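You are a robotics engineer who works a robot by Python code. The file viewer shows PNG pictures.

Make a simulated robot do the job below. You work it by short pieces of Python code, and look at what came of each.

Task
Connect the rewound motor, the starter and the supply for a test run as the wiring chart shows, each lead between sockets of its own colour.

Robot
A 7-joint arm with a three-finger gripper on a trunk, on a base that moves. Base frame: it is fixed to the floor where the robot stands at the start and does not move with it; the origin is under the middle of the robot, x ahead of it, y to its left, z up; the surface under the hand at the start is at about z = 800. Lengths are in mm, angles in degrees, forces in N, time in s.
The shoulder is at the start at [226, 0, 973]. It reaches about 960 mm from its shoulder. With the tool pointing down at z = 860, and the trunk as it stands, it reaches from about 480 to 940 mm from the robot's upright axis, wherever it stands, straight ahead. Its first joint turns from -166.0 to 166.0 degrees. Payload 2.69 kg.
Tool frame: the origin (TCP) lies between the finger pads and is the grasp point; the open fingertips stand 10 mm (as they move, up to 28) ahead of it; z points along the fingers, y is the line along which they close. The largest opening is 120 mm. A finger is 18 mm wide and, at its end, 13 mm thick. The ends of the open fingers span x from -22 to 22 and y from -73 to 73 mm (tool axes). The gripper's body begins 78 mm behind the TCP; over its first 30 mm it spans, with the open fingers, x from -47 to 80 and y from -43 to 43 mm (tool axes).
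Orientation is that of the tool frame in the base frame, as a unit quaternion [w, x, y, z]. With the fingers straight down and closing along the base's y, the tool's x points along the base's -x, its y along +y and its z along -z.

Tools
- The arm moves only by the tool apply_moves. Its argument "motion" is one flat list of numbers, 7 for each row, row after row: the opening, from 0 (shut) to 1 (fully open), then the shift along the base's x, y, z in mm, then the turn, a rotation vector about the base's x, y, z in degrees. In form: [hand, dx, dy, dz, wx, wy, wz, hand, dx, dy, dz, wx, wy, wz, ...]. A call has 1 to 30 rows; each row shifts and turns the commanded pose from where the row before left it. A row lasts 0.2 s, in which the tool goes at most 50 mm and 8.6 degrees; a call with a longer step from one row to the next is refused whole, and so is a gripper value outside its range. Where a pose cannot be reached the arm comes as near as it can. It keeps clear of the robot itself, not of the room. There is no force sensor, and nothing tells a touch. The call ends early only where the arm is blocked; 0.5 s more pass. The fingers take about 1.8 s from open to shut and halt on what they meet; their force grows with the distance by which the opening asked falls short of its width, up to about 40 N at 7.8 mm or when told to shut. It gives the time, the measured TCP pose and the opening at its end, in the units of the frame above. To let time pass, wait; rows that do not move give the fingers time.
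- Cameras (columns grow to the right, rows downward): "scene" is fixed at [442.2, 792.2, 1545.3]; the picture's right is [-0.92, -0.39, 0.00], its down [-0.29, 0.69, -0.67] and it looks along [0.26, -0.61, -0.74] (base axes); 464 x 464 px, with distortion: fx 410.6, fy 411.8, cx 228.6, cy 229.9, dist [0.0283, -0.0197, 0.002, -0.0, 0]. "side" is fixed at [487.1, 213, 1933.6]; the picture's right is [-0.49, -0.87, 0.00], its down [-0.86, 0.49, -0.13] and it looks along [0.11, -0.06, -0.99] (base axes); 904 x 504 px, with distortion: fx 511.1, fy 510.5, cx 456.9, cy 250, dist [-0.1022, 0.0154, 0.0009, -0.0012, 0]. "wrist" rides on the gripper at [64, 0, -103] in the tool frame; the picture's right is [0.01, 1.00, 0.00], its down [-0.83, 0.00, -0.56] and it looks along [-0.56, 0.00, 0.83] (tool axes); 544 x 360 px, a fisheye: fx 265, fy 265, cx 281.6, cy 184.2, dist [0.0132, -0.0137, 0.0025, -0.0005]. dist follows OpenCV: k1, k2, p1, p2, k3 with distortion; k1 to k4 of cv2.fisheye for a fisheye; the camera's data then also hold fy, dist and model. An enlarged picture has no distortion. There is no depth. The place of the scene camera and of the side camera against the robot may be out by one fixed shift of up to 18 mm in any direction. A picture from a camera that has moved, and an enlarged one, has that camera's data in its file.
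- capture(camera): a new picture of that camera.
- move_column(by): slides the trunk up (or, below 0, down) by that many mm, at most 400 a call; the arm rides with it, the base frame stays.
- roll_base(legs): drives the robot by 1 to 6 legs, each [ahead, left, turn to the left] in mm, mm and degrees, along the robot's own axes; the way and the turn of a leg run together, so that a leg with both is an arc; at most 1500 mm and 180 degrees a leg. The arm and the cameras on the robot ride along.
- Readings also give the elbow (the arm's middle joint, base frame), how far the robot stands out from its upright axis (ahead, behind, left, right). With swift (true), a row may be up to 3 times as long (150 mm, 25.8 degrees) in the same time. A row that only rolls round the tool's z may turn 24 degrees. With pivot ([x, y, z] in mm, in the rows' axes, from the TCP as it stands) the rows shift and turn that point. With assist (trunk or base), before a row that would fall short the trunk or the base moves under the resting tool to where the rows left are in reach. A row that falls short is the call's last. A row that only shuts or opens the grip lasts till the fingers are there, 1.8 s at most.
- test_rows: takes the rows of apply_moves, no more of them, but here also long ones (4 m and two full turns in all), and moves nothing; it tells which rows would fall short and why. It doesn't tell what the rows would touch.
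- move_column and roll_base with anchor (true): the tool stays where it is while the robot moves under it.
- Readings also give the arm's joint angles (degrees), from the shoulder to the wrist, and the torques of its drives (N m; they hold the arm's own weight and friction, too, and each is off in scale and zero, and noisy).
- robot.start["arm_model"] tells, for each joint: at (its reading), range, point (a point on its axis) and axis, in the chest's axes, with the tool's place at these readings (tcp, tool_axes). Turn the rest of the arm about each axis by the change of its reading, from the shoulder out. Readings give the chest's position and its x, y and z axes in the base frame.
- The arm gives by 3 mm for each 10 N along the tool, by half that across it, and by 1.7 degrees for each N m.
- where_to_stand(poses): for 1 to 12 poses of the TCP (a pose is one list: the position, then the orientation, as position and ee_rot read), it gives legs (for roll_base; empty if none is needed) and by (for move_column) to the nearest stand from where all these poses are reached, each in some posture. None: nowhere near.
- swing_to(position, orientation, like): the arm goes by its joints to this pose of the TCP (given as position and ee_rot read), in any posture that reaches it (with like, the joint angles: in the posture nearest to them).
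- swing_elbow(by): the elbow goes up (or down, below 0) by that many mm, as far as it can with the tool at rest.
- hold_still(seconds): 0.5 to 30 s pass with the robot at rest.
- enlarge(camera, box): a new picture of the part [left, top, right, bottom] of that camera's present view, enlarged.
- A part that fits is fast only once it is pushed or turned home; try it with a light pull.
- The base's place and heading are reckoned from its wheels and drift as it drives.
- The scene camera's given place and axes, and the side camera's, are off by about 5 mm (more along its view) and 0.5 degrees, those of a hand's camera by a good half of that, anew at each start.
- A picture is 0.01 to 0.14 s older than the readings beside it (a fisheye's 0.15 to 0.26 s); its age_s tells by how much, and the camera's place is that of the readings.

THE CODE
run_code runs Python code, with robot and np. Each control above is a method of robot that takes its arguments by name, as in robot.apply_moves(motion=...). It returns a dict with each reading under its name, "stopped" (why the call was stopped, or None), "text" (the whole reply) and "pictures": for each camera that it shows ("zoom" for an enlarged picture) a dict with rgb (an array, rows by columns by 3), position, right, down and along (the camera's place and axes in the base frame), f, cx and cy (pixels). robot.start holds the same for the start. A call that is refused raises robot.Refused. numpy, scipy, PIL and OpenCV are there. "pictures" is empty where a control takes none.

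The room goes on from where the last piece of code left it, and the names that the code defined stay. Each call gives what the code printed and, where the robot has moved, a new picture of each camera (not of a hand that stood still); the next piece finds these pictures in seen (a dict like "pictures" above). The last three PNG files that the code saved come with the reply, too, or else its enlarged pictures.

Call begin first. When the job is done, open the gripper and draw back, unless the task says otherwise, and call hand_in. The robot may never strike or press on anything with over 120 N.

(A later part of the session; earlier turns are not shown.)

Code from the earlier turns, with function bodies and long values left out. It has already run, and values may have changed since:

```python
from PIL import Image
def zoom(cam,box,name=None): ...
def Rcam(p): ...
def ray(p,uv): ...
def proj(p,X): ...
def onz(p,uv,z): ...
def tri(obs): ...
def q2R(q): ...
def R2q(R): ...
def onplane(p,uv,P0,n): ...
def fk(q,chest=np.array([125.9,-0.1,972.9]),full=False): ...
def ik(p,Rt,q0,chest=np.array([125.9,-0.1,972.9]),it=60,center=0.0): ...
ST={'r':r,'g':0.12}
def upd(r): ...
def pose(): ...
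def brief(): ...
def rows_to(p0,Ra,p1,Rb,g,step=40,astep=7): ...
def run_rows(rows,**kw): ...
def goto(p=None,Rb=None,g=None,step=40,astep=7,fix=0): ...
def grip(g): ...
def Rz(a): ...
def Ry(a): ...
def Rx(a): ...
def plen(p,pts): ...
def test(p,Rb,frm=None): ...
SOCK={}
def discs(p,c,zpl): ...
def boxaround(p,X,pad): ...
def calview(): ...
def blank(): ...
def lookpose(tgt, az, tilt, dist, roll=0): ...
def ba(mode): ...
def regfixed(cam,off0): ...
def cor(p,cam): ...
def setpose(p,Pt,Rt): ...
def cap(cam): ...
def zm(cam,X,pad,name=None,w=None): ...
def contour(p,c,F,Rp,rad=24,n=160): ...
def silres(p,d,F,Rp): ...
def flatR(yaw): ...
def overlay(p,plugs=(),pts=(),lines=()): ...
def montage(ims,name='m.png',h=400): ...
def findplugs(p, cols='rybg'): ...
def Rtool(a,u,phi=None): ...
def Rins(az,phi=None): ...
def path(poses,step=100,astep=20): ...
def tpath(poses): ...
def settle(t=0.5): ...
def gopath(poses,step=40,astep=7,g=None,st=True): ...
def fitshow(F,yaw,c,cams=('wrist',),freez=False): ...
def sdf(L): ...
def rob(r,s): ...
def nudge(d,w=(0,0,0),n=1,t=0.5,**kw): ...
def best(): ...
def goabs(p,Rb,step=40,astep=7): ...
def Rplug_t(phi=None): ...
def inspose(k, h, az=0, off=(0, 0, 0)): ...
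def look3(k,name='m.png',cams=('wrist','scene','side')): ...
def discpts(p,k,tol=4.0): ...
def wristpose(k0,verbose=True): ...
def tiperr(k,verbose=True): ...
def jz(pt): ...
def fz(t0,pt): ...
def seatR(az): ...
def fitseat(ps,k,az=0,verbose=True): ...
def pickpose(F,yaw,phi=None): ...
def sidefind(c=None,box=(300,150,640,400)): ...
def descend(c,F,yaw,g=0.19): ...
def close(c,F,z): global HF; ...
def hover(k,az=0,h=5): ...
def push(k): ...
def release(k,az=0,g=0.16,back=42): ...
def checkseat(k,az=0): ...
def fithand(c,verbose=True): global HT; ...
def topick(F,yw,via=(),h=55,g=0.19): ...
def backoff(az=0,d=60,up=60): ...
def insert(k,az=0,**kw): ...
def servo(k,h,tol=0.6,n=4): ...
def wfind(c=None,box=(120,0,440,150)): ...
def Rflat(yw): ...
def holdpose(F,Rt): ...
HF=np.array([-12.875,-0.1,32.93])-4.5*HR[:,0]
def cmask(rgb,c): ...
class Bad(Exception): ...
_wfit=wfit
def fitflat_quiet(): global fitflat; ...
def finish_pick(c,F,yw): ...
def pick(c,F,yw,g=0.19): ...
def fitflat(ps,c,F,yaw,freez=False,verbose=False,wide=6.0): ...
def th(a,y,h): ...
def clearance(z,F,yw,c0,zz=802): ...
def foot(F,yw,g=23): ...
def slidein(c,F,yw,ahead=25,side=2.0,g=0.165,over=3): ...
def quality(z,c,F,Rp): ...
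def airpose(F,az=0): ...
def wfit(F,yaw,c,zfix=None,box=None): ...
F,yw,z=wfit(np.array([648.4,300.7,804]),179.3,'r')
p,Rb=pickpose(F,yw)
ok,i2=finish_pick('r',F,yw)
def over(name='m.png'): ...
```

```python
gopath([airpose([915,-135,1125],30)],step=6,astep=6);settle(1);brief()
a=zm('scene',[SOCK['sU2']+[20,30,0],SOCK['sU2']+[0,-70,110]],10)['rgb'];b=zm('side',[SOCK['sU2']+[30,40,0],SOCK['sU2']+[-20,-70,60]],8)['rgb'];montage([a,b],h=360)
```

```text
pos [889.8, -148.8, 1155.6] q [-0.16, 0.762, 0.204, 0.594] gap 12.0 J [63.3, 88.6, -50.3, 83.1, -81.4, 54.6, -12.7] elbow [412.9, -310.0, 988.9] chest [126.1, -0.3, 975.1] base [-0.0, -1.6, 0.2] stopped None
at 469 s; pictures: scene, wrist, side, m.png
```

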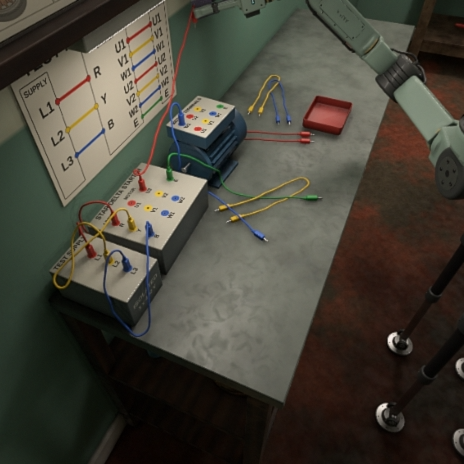

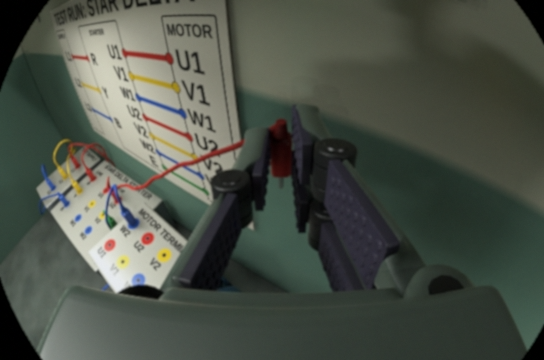

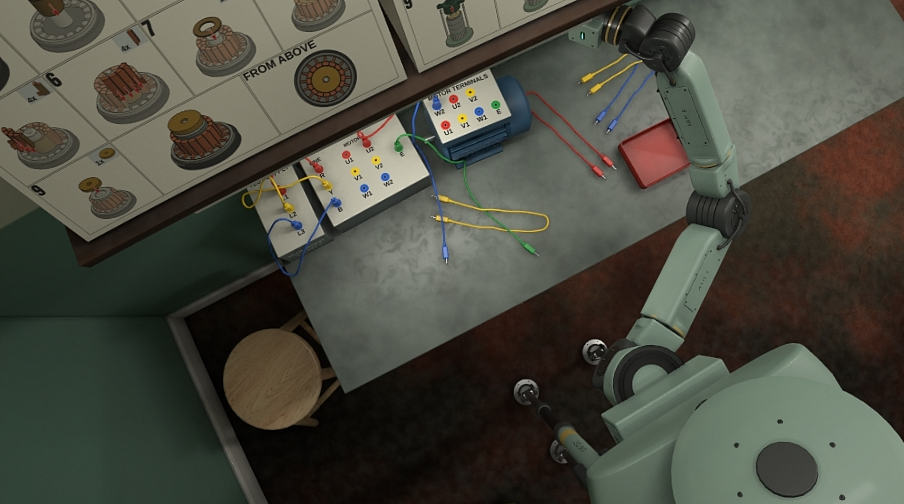

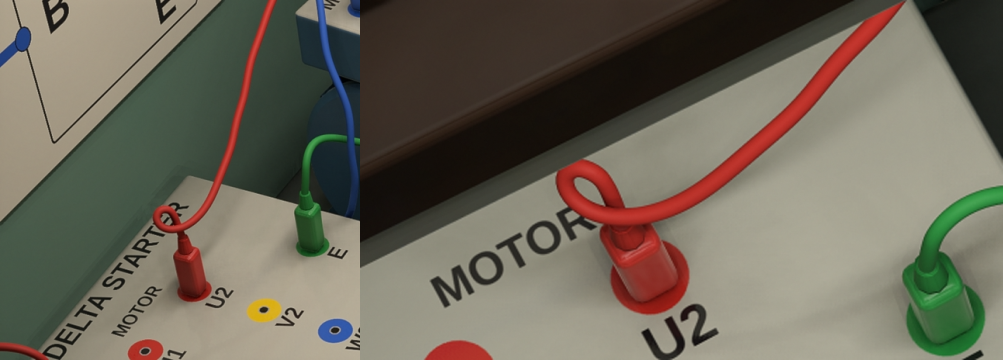

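```python
gopath([airpose([930,-90,1060],10),airpose([932,-30,1015],0),airpose([932,10,1005],0)],step=10,astep=6);settle(1);brief();over()
```

```text
pos [903.5, 10.8, 1035.5] q [0.0, 0.79, 0.002, 0.613] gap 12.0 J [52.1, 87.8, -70.3, 111.2, -149.6, 67.5, 61.8] elbow [473.8, -262.6, 970.5] chest [126.4, -1.2, 973.7] base [-0.0, -1.6, 0.2] stopped None
at 475 s; pictures: scene, wrist, side, m.png
```

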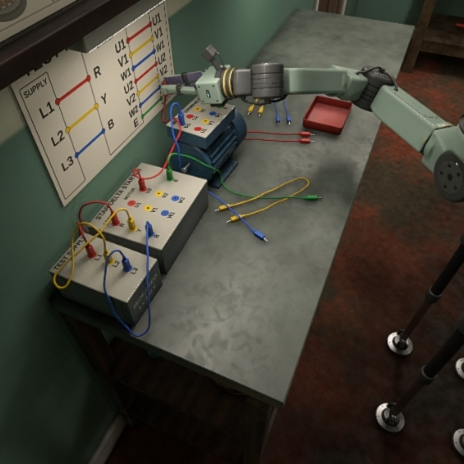

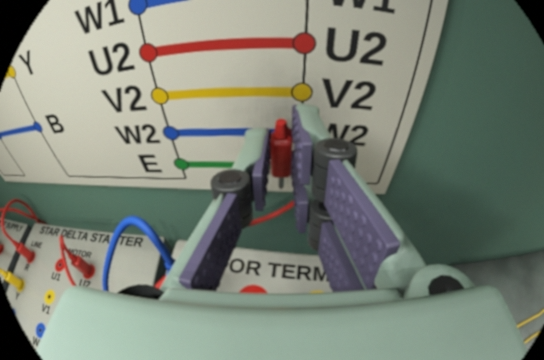

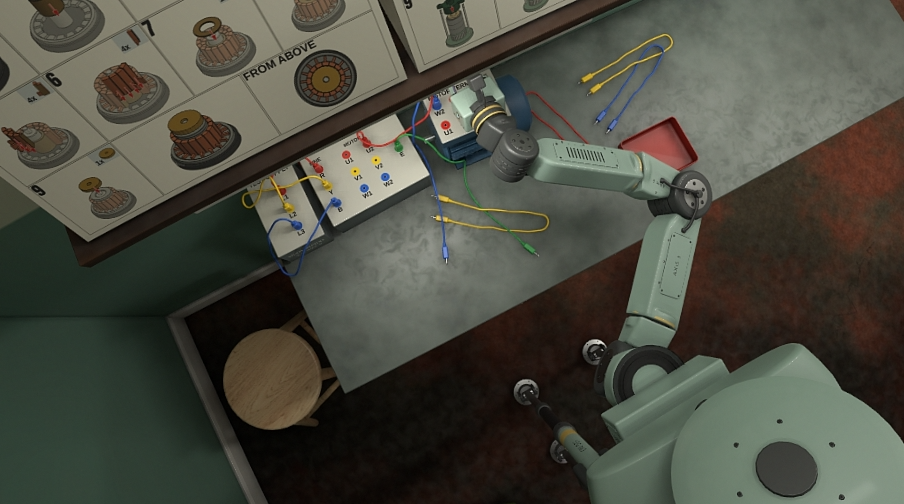

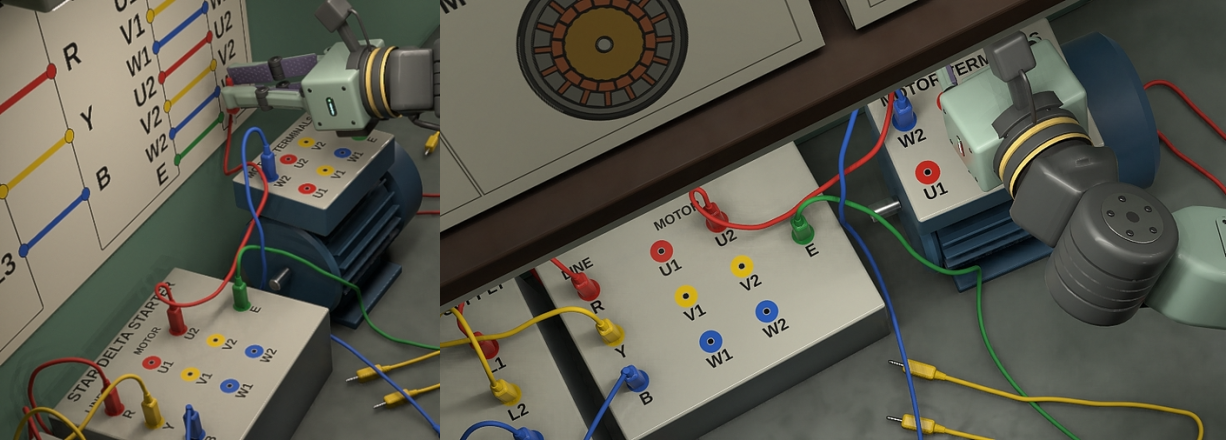

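```python
gopath([inspose('mU2',14,-3,(15,-3,0))],step=8,astep=6)
ok,ims=hover('mU2',-3);print(ok);brief()
montage(ims+[zm('scene',[SOCK['sU1']+[30,70,0],SOCK['mE']+[0,0,110],SOCK['sW1']],15)['rgb']],h=400)
```

```text
tip [ 0.102 -0.118  4.701] 2
True
pos [835.2, 27.2, 1023.5] q [0.013, 0.786, -0.02, 0.618] gap 12.0 J [54.3, 87.0, -70.9, 124.7, -153.4, 79.4, 69.3] elbow [461.1, -277.3, 963.6] chest [126.8, -0.3, 973.1] base [-0.0, -1.6, 0.2] stopped None
at 482 s; pictures: scene, wrist, side, m.png
```

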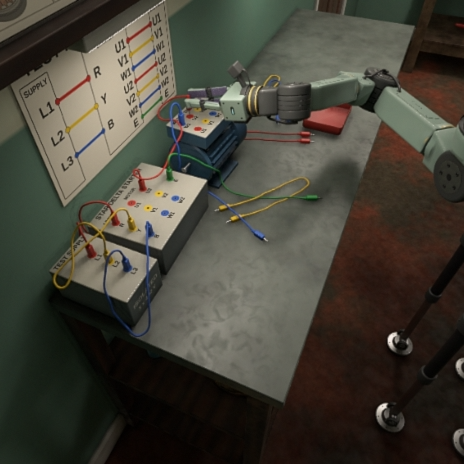

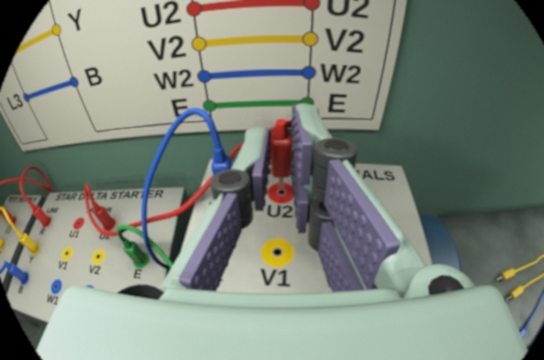

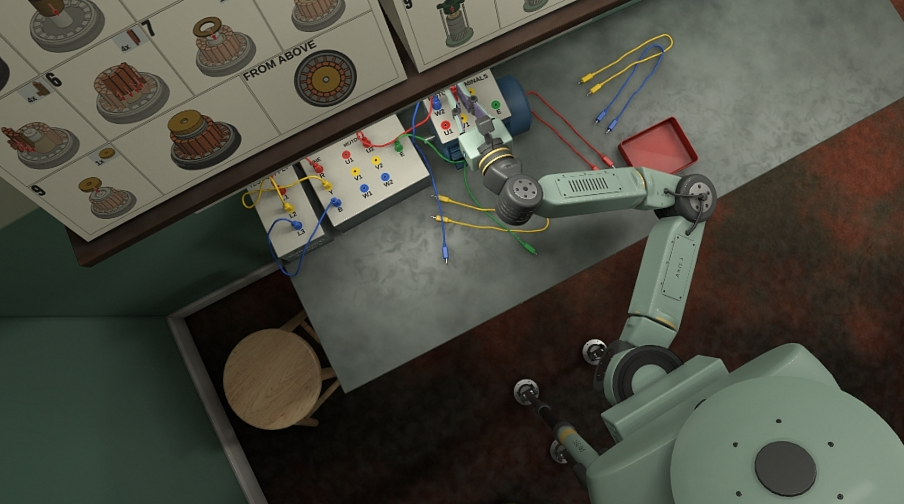

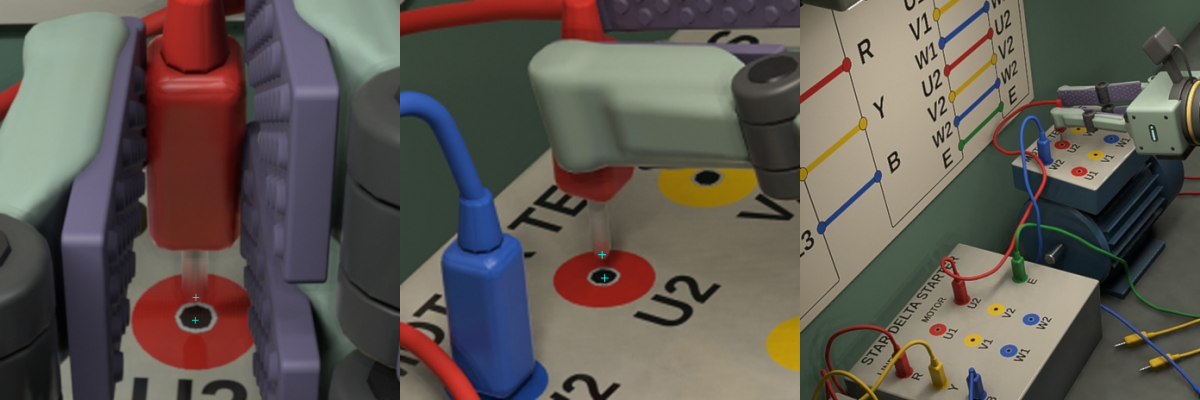

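```python
ok=push('mU2');ims=[]
if ok:
    ims=release('mU2',-3)
    P,R=backoff(-3,d=40,up=30);gopath([(P,R)])
    upd(robot.swing_elbow(by=110));settle();brief()
montage(ims+[zm('scene',[SOCK['sU1']+[30,70,0],SOCK['mE']+[0,0,110],SOCK['sW1']],15)['rgb']],h=340)
```

```text
at -8: [ 0.187 -0.248 -6.689] 2.1
 at -26: [  0.815  -0.197 -14.121] 18.6 2
 eased: [  0.543  -0.174 -14.06 ] 3.9 gap 12.0
seat mU2 [-0.026  0.035  0.142 -1.964  0.038 -0.271] 0.04
pos [754.5, 34.3, 1046.5] q [0.015, 0.786, -0.023, 0.618] gap 19.4 J [63.6, 104.1, -71.6, 137.4, -142.9, 80.3, 86.3] elbow [408.3, -297.4, 1079.8] chest [126.7, 1.5, 979.6] base [-0.0, -1.6, 0.2] stopped None
at 495 s; pictures: scene, wrist, side, m.png
```

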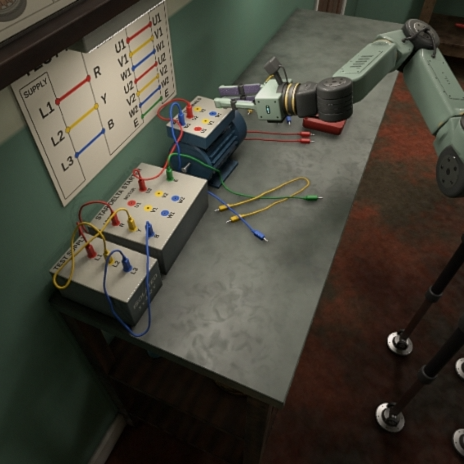

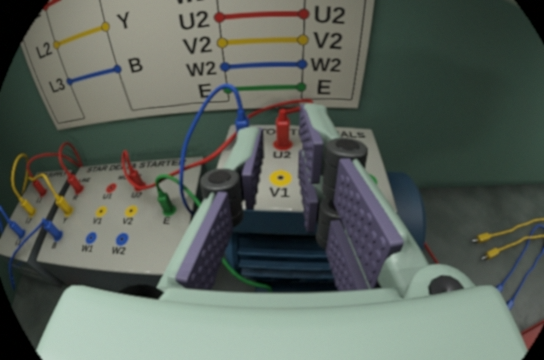

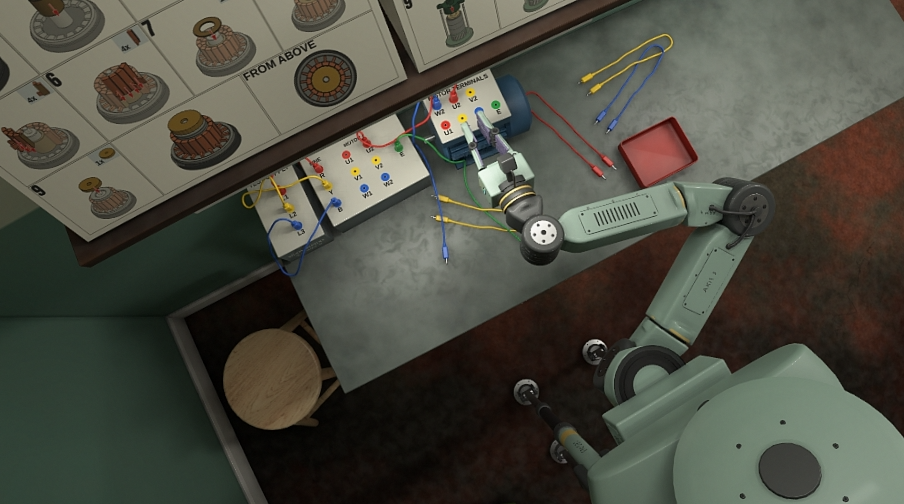

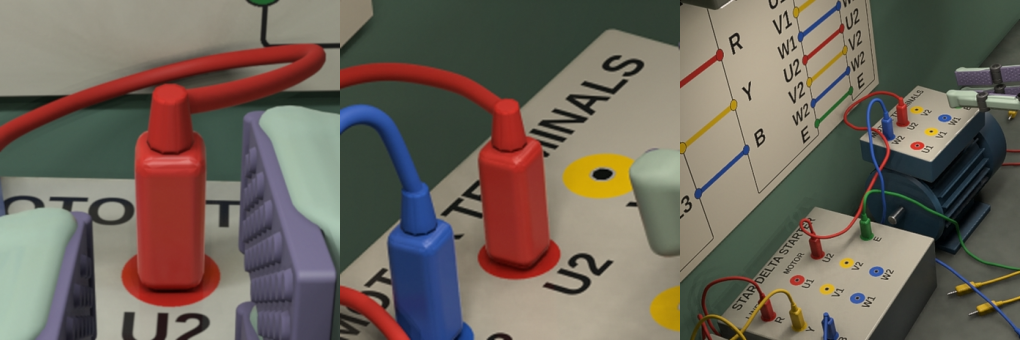

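```python
o,z=sidefind('yb',(540,10,720,170))
for F,yw in[([822.5,-297,804],93),([789,-301,804],98)]:
    p,Rb=pickpose(np.array(F,float),yw)
    print(tpath([(np.array([660,-80,1050.]),Rflat(180)),(p+[0,0,110],Rb),(p+[0,0,55],Rb),(p,Rb)]))
montage([z['rgb']],h=360)
```

```text
y [ 822. -296.] 93
y [ 789. -300.] 98
b [ 721. -276.] 111
b [ 690. -289.] 113
would fall short: row 7, 8 (row 7: the arm is stretched; short by 27.0 mm and 7.0 degrees; another posture of the arm reaches the last pose; with assist the robot looks for a place from which the rows are in reach)
every row is in reach
at 495 s; pictures: scene, wrist, side, m.png
```

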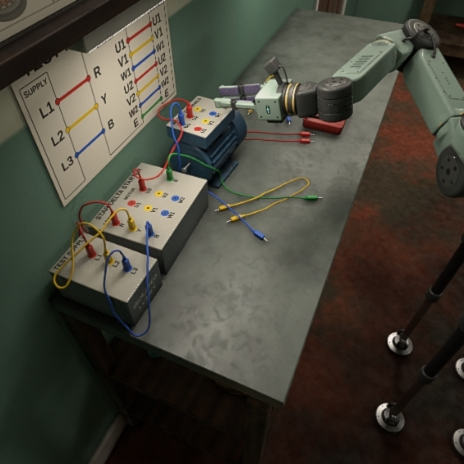

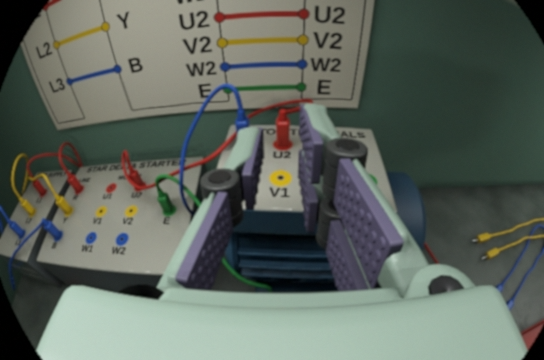

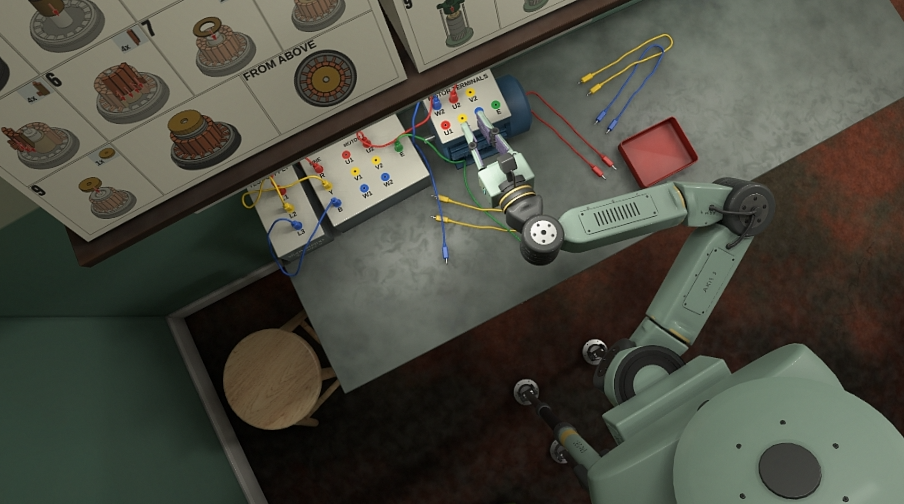

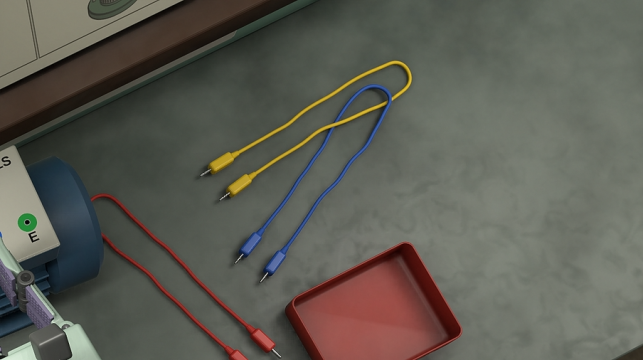

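```python
a=zoom('side',(630,28,690,70))['rgb'];b=zoom('scene',(250,68,295,110))['rgb'];montage([a,b],h=420)
```

```text
at 495 s; pictures: m.png
```

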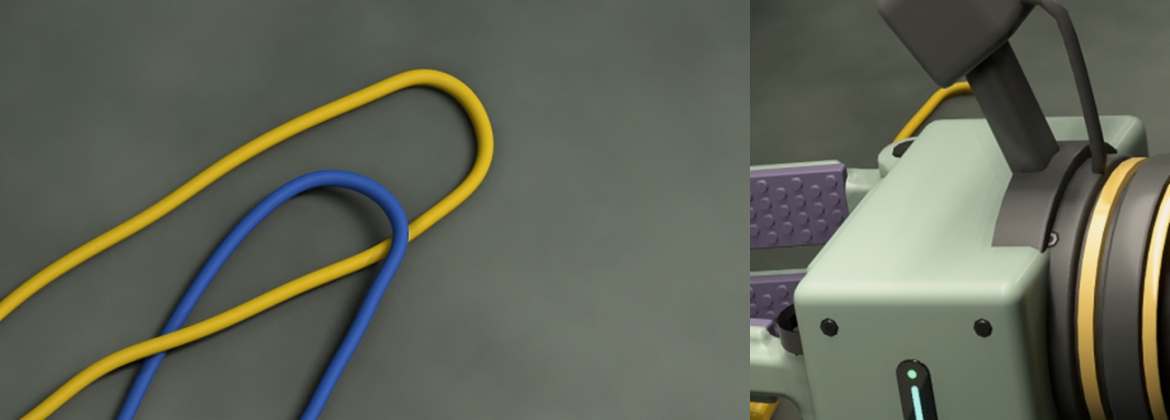

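```python
F=np.array([789,-300.5,804.]);yw=98
topick(F,yw,[(np.array([660,-80,1050.]),Rflat(180))],h=70);brief()
o,z=wfind('yb',(150,0,420,170))
w=cap('wrist');Image.fromarray(w['rgb']).resize((1088,720),Image.LANCZOS).crop((100,0,1000,450)).save('m.png')
sd=cap('side');print('tray',onz(sd,[(618,149),(673,118),(697,157),(642,188)],825))
```

```text
off [-2.68   5.222 61.6  ]
pos [790.3, -323.6, 964.3] q [-0.081, 0.759, -0.639, -0.093] gap 23.3 J [38.9, 109.2, -105.1, 10.4, -59.3, 114.4, 56.2] elbow [513.1, -191.7, 1082.2] chest [126.0, 0.4, 971.4] base [-0.0, -1.6, 0.2] stopped None
y [ 822. -297.] 92
y [ 788. -300.] 99
b [ 688. -289.] 117
b [ 719. -276.] 114
tray [[ 635.47  -271.314  825.   ]
 [ 637.22  -425.984  825.   ]
 [ 531.593 -424.693  825.   ]
 [ 531.868 -271.427  825.   ]]
at 501 s; pictures: scene, wrist, side, m.png
```

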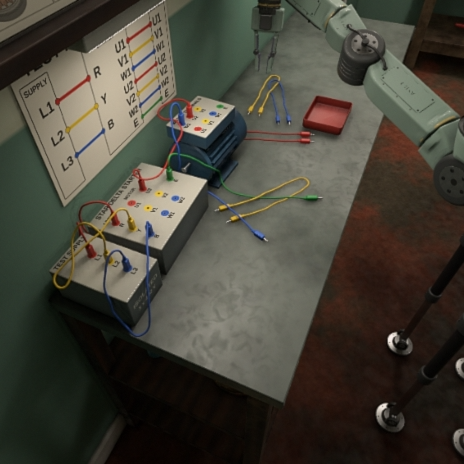

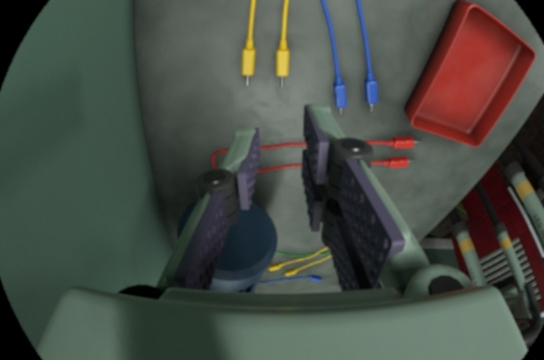

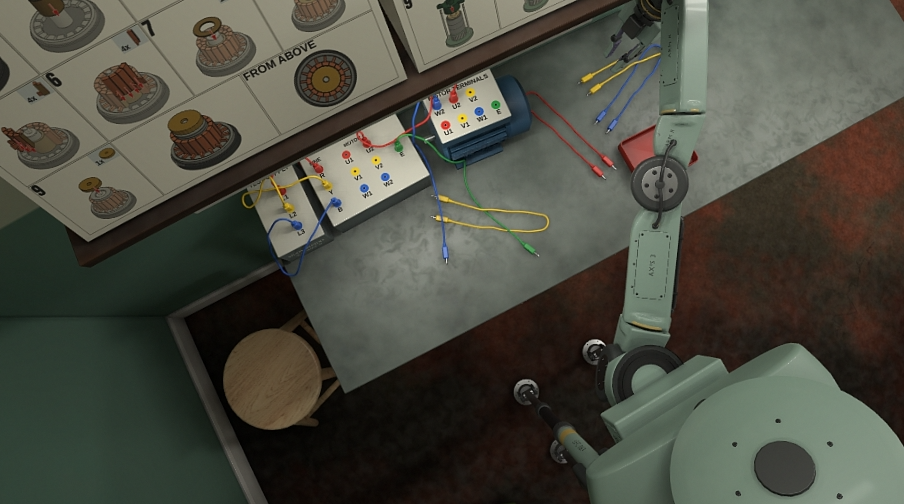

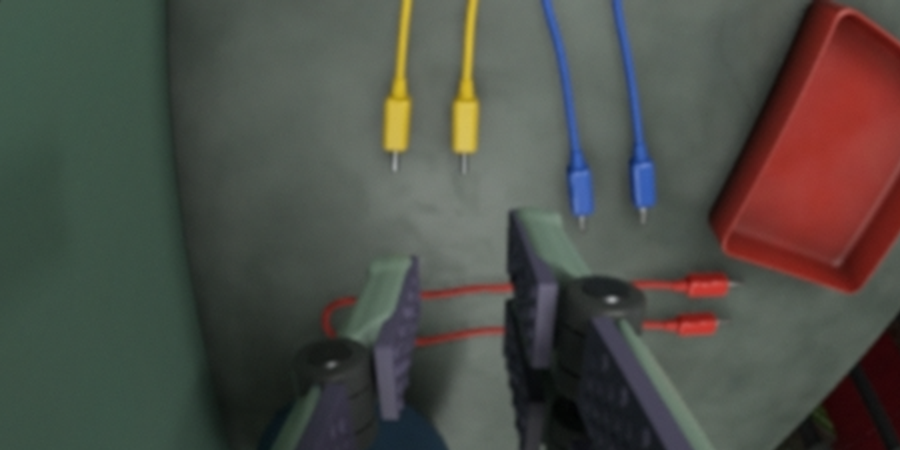

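```python
print(ST['r']['text'][:0]);P0=best()[0];nudge([-5,3,-15],n=2);print(best()[0]-P0)
p,Rb=pickpose(F,yw);goabs(p+[0,0,55],Rb,step=15);brief()
ok,ims=pick('y',F,yw);print(ok);brief();montage(ims,h=240)
```

```text
[ -6.634   3.278 -14.024]
pos [791.2, -329.3, 887.7] q [-0.081, 0.751, -0.649, -0.093] gap 23.3 J [51.7, 106.6, -103.3, 35.7, -56.6, 101.8, 66.9] elbow [469.8, -249.9, 1068.1] chest [126.0, 0.4, 971.1] base [-0.0, -1.6, 0.2] stopped None
plug [ 787.376 -299.514  804.   ] 97.9
  da -0.1 dy -0.5 z 831.7
gap 12.1
hand [ 0.558 -0.099  0.264] [-21.286  -0.199  34.822] a 29.08 0.15
True
pos [790.0, -328.0, 854.9] q [-0.079, 0.747, -0.653, -0.092] gap 12.1 J [54.4, 105.0, -103.3, 41.7, -57.2, 97.7, 69.4] elbow [456.5, -266.5, 1058.4] chest [126.0, 0.4, 971.1] base [-0.0, -1.6, 0.2] stopped None
at 511 s; pictures: scene, wrist, side, m.png
```

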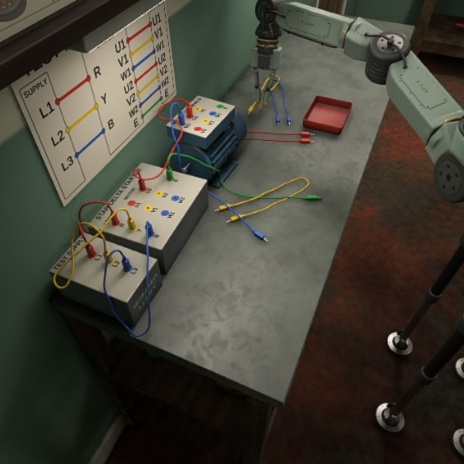

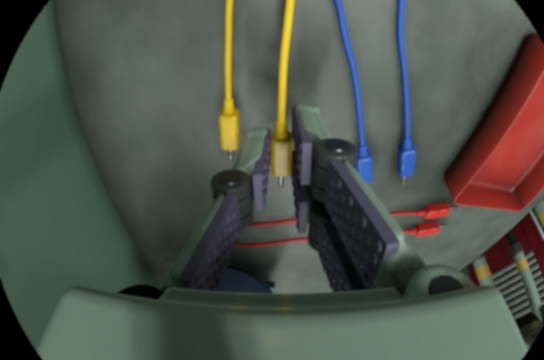

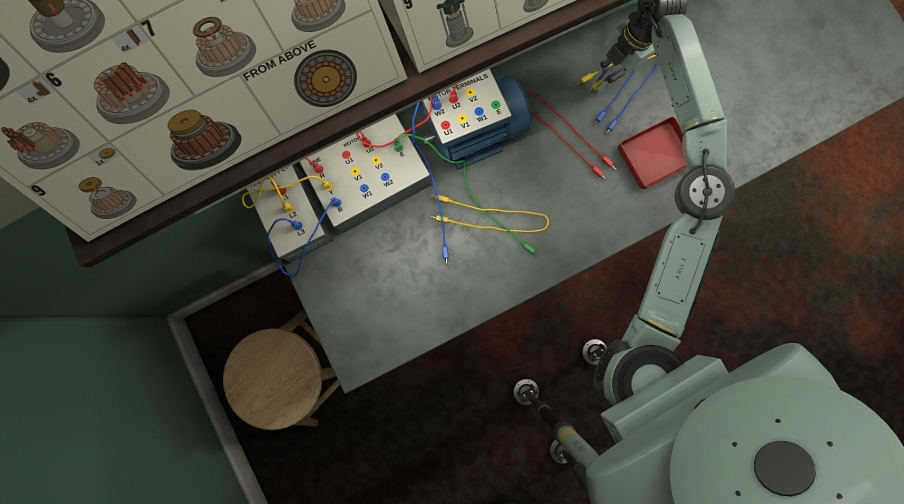

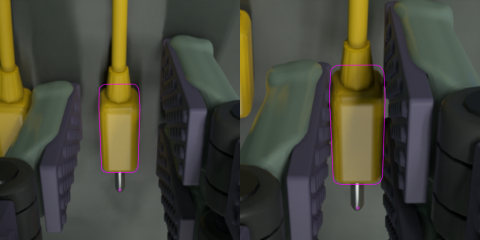

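```python
w=cap('wrist');m=cmask(w['rgb'],'b');ys,xs=np.nonzero(m[:140,320:430]);X=onz(w,np.c_[xs+320,ys],800.5)
for y0 in(-335,-350,-370,-390):
    s=np.sort(X[np.abs(X[:,1]-y0)<2,0])
    if len(s):print(y0,s.min().round(),s.max().round())
def midx(y0):
    s=X[np.abs(X[:,1]-y0)<2,0];return (s.min()+s.max())/2
yy=np.degrees(np.arctan2(25,midx(-345)-midx(-370)));Fd=np.array([midx(-341),-341,804]);print(Fd,yy)
Rb=Rflat(yy)
gopath([holdpose([750,-310,845],Rflat(105)),holdpose(Fd+[0,0,25],Rb)],step=10)
goabs(holdpose(Fd+[0,0,4.5],Rb)[0],Rb,step=5);grip(0.15);settle();nudge([0,0,50],n=4)
gopath([(np.array([700,-200,930.]),Rflat(140)),(np.array([640,-60,960.]),Rflat(180))],g=0.19)
Image.fromarray(zoom('side',(560,20,700,150))['rgb']).save('m.png')
```

```text
-335 705.0 747.0
-350 712.0 754.0
-370 723.0 764.0
-390 733.0 773.0
[ 728.793 -341.     804.   ] 117.42582969041116
at 521 s; pictures: scene, wrist, side, m.png
```

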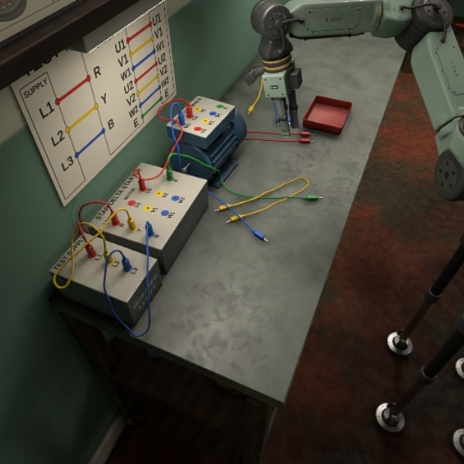

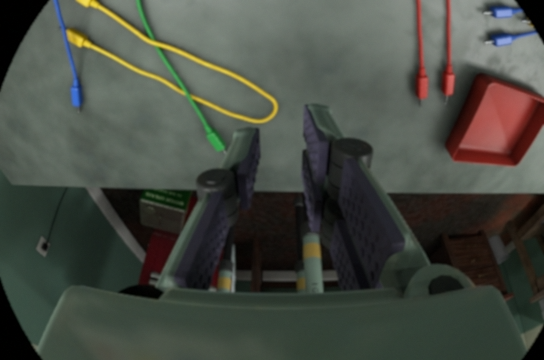

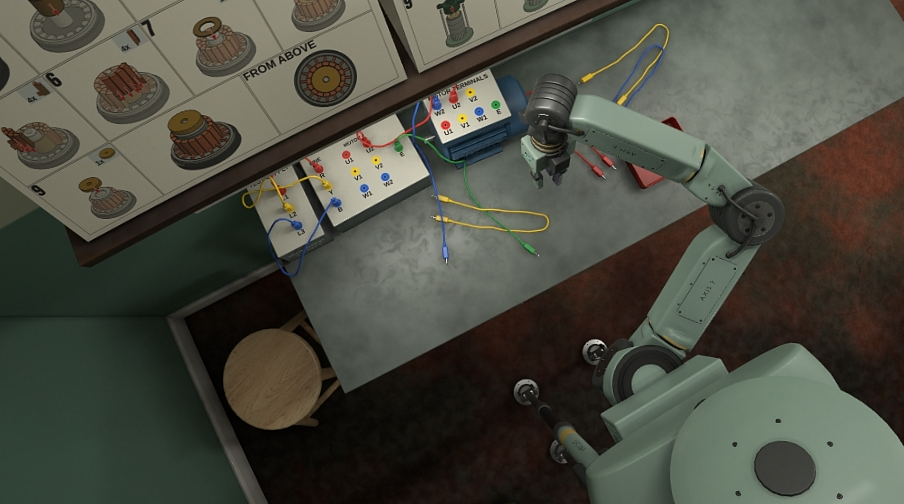

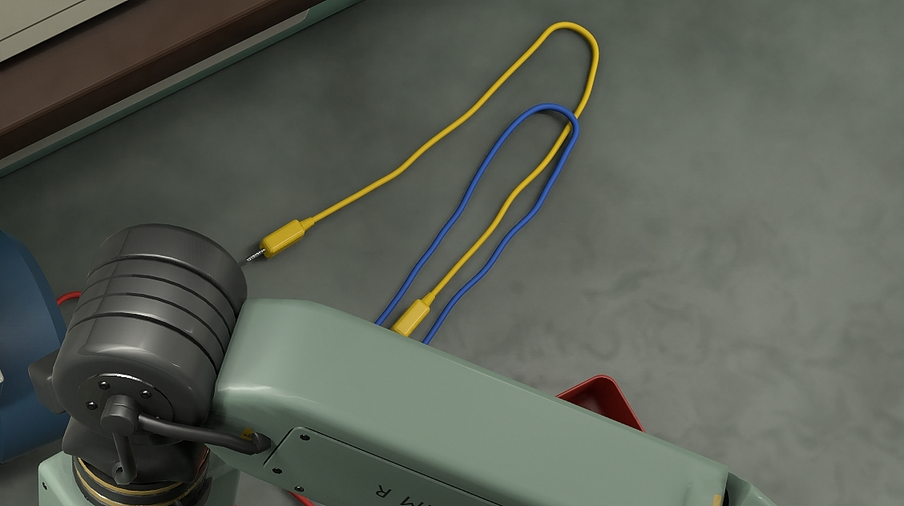

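```python
F=np.array([689,-289,804.]);yw=115
ims=[];ok=False
if topick(F,yw,[(np.array([680,-220,950.]),Rflat(140))],h=50):
    ok,ims=pick('b',F,yw);print(ok)
if ok:
    ps_=[holdpose([700,-320,900],Rflat(120)),holdpose([700,-350,1000],Rflat(160)),airpose([690,-340,1130],-15),airpose([680,-320,1225],-15)]
    gopath(ps_,step=15,astep=6);settle(2)
brief();montage(ims,h=240)
```

```text
plug [ 688.125 -289.501  804.   ] 113.6
  da 1.5 dy 0.2 z 832.2
  da -0.5 dy -0.6 z 832.4
gap 12.2
hand [-0.036 -0.115  0.197] [-20.315  -0.215  34.598] a 28.08 0.16
True
NOT RUN: would fall short: row 3, 4 (row 3: joint 2, 3, 6 at its end (1 is at the shoulder); short by 16.0 mm and 6.0 degrees; another posture of the arm reaches the last pose; with assist the robot looks for a place from which the rows are in reach)
pos [698.1, -315.3, 858.0] q [-0.068, 0.83, -0.544, -0.103] gap 12.2 J [72.6, 108.2, -97.4, 71.2, -57.6, 95.3, 64.3] elbow [361.5, -315.3, 1079.8] chest [126.0, 0.4, 971.6] base [-0.0, -1.6, 0.2] stopped None
at 535 s; pictures: scene, wrist, side, m.png
```

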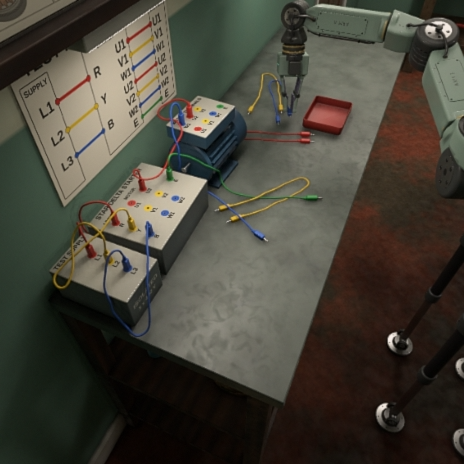

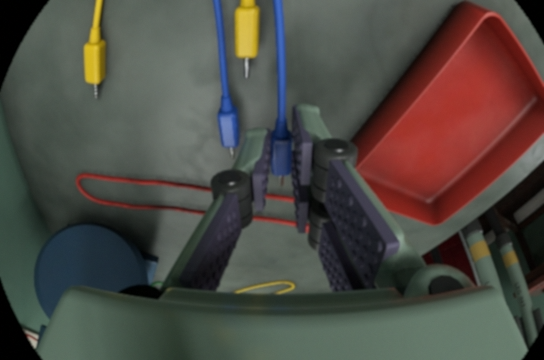

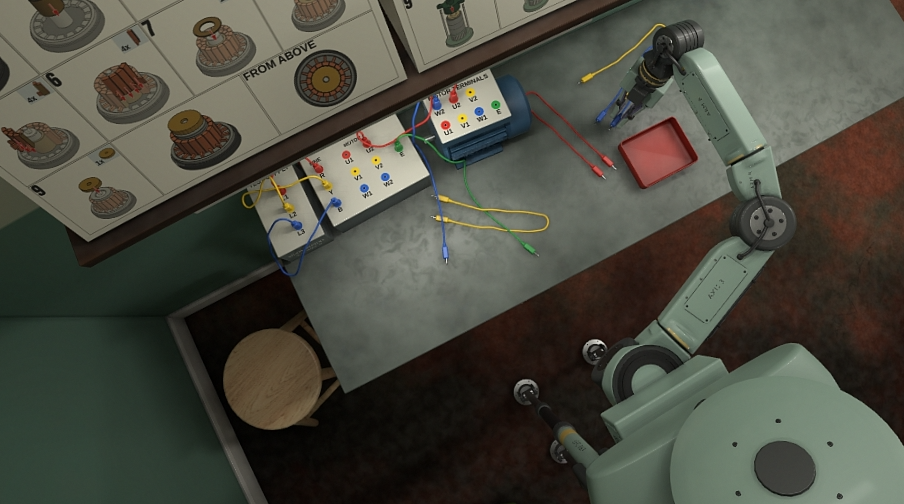

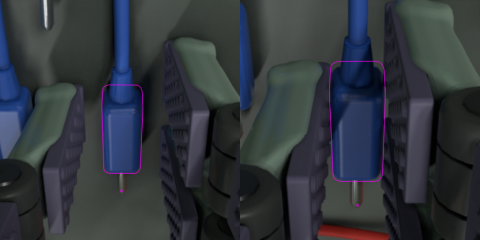

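```python
def tiltpose(F,az,pit):
    Rt=Rz(az)@Ry(-pit)@Rflat(180);return np.array(F,float)-Rt@HF,Rt
print(np.abs(tiltpose([0,0,0],10,90)[1]-Rins(10)).max())
ps_=[tiltpose([698,-315,890],-60,5),tiltpose([700,-335,1000],-40,45),tiltpose([690,-330,1130],-25,80),tiltpose([685,-310,1225],-20,90)]
gopath(ps_,step=15,astep=6);settle(2);brief()
```

```text
2.220446049250313e-16
pos [659.2, -300.8, 1251.4] q [0.111, 0.773, -0.139, 0.609] gap 12.2 J [101.2, 104.6, -42.5, 112.9, -106.2, 67.7, 43.7] elbow [183.1, -338.1, 1089.3] chest [125.9, -1.5, 973.4] base [-0.0, -1.6, 0.2] stopped None
at 544 s; pictures: scene, wrist, side
```

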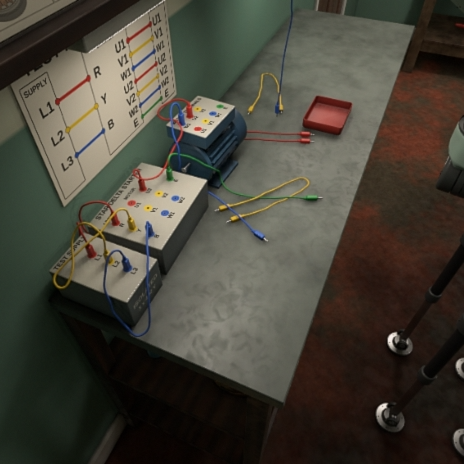

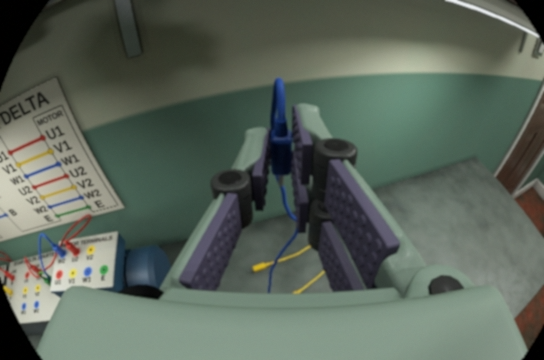

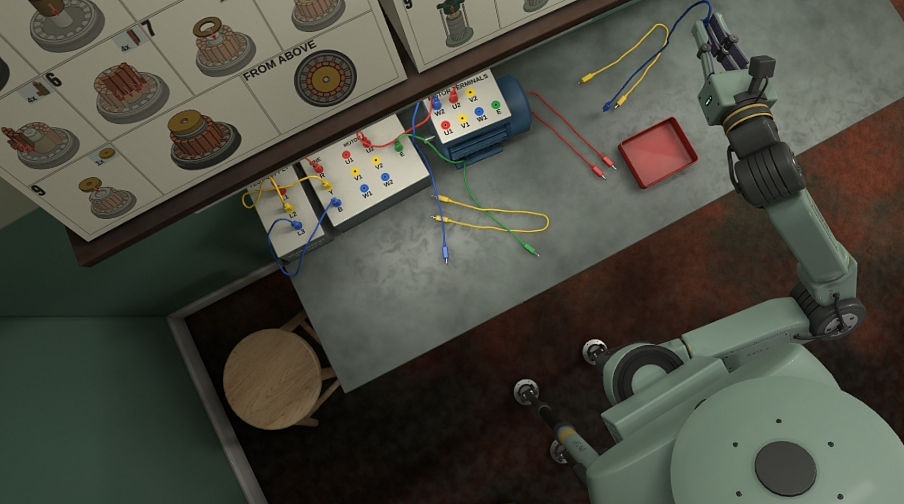

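```python
ps_=[tiltpose([670,-270,1255],-15,90),tiltpose([645,-100,1255],0,90),tiltpose([635,100,1255],15,90),tiltpose([570,320,1255],30,90),tiltpose([500,450,1240],45,85)]
p2=[tiltpose([540,460,1150],40,75),tiltpose([620,460,1050],30,55),tiltpose([690,440,950],10,30),tiltpose([660,400,880],0,10),tiltpose([540,385,830],0,0)]
print(tpath(ps_+p2))
if gopath(ps_,step=15,astep=6):settle(2)
brief()
```

```text
every row is in reach
pos [480.9, 433.4, 1271.5] q [-0.225, 0.753, 0.313, 0.533] gap 12.2 J [-1.8, 119.1, -44.5, 108.8, -114.8, 97.4, 65.7] elbow [526.6, 33.5, 1172.0] chest [126.6, 0.1, 974.6] base [-0.0, -1.6, 0.2] stopped None
at 560 s; pictures: scene, wrist, side
```

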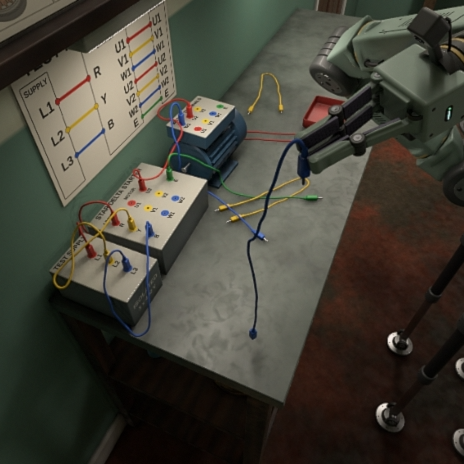

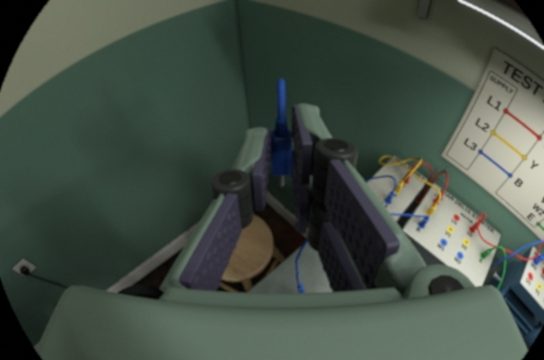

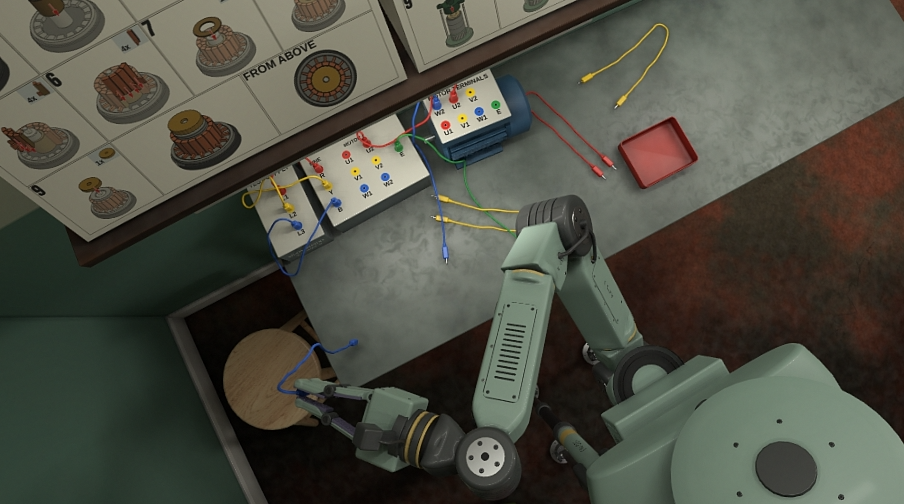

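```python
p2=[tiltpose([525,455,1150],40,75),tiltpose([590,455,1050],30,55),tiltpose([640,430,950],10,30),tiltpose([600,395,875],0,10),tiltpose([505,380,825],0,0)]
if gopath(p2,step=14,astep=6):
    p,Rb=tiltpose([505,380,804.8],0,0);goabs(p,Rb,step=5);grip(0.19);settle();nudge([0,0,70],n=4)
    gopath([(np.array([600,250,980.]),Rflat(180))])
brief();o,z=sidefind('yb',(300,10,720,400));blank()
```

```text
pos [598.5, 249.2, 978.2] q [0.001, 0.993, 0.0, -0.121] gap 23.3 J [19.3, 108.3, -72.3, 92.3, -55.8, 108.3, 82.9] elbow [556.8, -80.5, 1097.0] chest [126.2, 1.2, 974.2] base [-0.0, -1.6, 0.2] stopped None
y [ 823. -296.] 93
y [ 733. -338.] 107
y [876. 341.] -165
y [874. 438.] -151
b [924.  37.] 161
b [829. 439.] -148
b [795. 395.] 140
b [611. 188.] 160
b [510. 379.] -177
b [514. 464.] -151
at 578 s; pictures: scene, wrist, side, n.png
```

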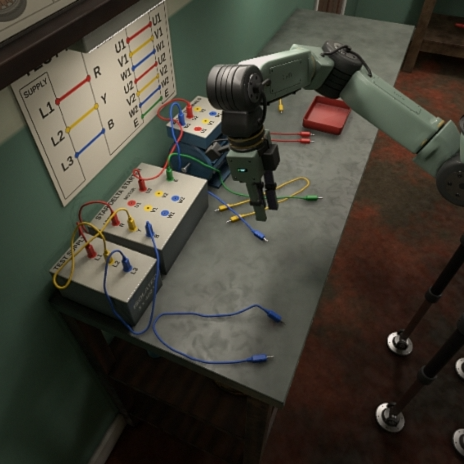

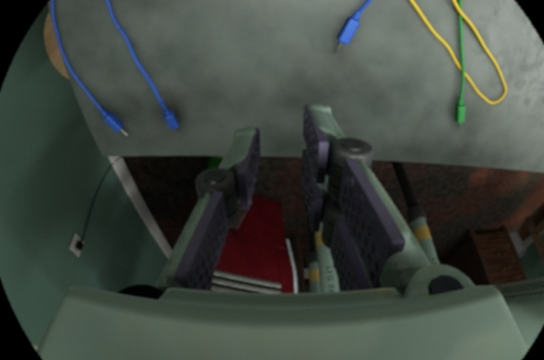

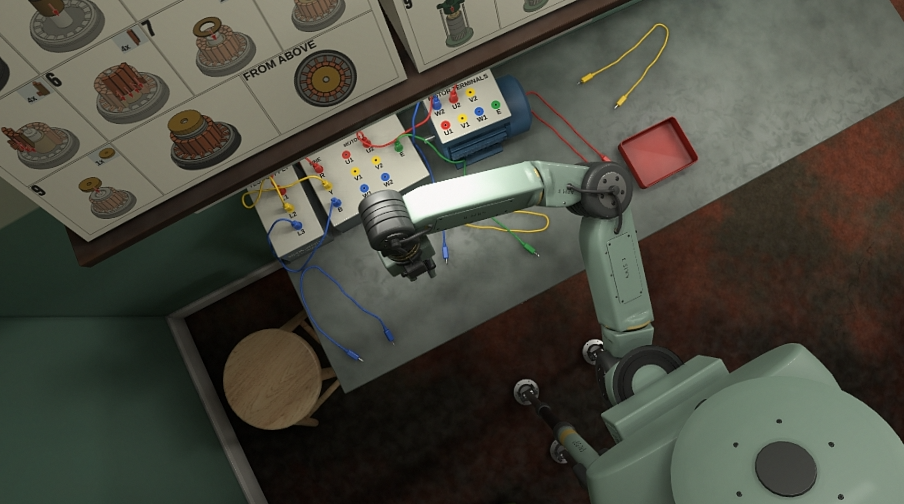

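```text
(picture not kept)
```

```python
F=np.array([732,-338,804.]);yw=107
p,Rb=pickpose(F,yw);ims=[];ok=False
if gopath([(np.array([640,-60,980.]),Rflat(180)),(np.array([690,-260,930.]),Rflat(130)),(p+[0,0,50],Rb)],g=0.19):
    ok,ims=pick('y',F,yw);print(ok)
if ok:
    ps_=[tiltpose([725,-340,890],-65,5),tiltpose([715,-345,1000],-40,45),tiltpose([700,-330,1130],-25,80),tiltpose([680,-290,1255],-15,90)]
    if gopath(ps_,step=15,astep=6):settle(2)
brief();montage(ims,h=200)
```

```text
plug [ 729.217 -338.512  804.   ] 108.7
  da 1.0 dy -0.6 z 832.6
gap 11.8
hand [ 1.04  -0.083  0.194] [-22.795  -0.183  35.232] a 30.64 0.21
True
pos [651.2, -281.9, 1284.7] q [0.082, 0.781, -0.106, 0.61] gap 11.8 J [100.6, 106.5, -38.9, 108.8, -98.6, 67.4, 37.8] elbow [185.3, -334.7, 1103.7] chest [126.5, -0.2, 974.1] base [-0.0, -1.6, 0.2] stopped None
at 600 s; pictures: scene, wrist, side, m.png
```

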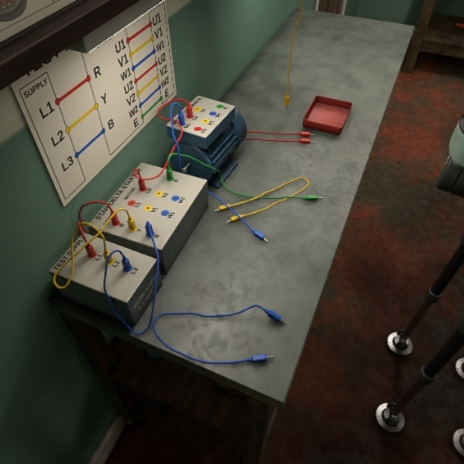

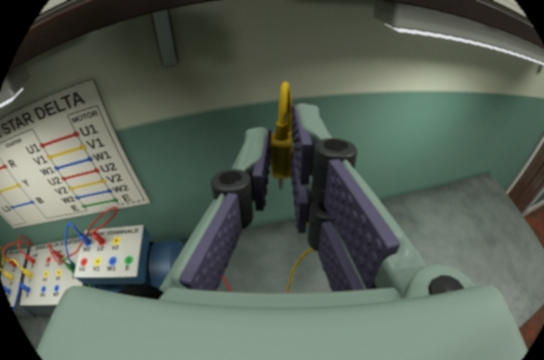

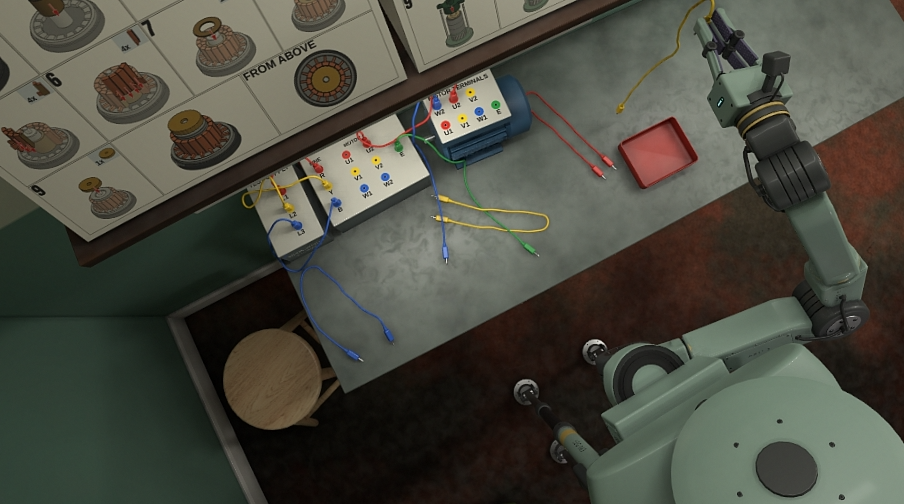

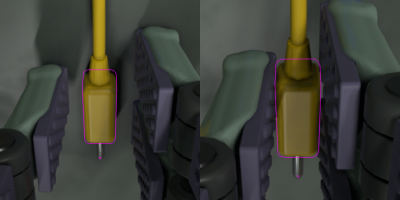

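```python
best_=None
for az,pit,xx in[(10,70,545),(20,70,545),(20,60,545),(30,80,545),(25,85,570)]:
    ps_=[tiltpose([645,-100,1255],0,88),tiltpose([610,100,1255],az*0.7,pit+5),tiltpose([xx,215,1245],az,pit)]
    p2=[tiltpose([xx,235,1195],az,pit),tiltpose([xx+25,330,1130],az,pit),tiltpose([660,400,1060],5,80),tiltpose([770,330,1010],0,90),inspose('sV2',55,0,(-25,25,0)),inspose('sV2',30)]
    t=tpath(ps_+p2);print(az,pit,xx,t[:110])
    if 'every' in t:break
if 'every' in t:
    gopath(ps_,step=15,astep=6);settle(2);gopath(p2,step=14,astep=6)
brief();over()
```

```text
10 70 545 would fall short: row 5, 6, 7 (row 5: joint 2, 6 at its end (1 is at the shoulder); short by 71.0 mm and 3.0 d
20 70 545 every row is in reach
pos [827.1, 220.9, 963.1] q [0.001, 0.788, 0.002, 0.616] gap 11.8 J [28.3, 106.1, -92.7, 117.0, -153.3, 85.1, 98.4] elbow [548.6, -135.2, 1069.9] chest [126.9, -0.4, 973.8] base [-0.0, -1.6, 0.2] stopped None
at 623 s; pictures: scene, wrist, side, m.png
```

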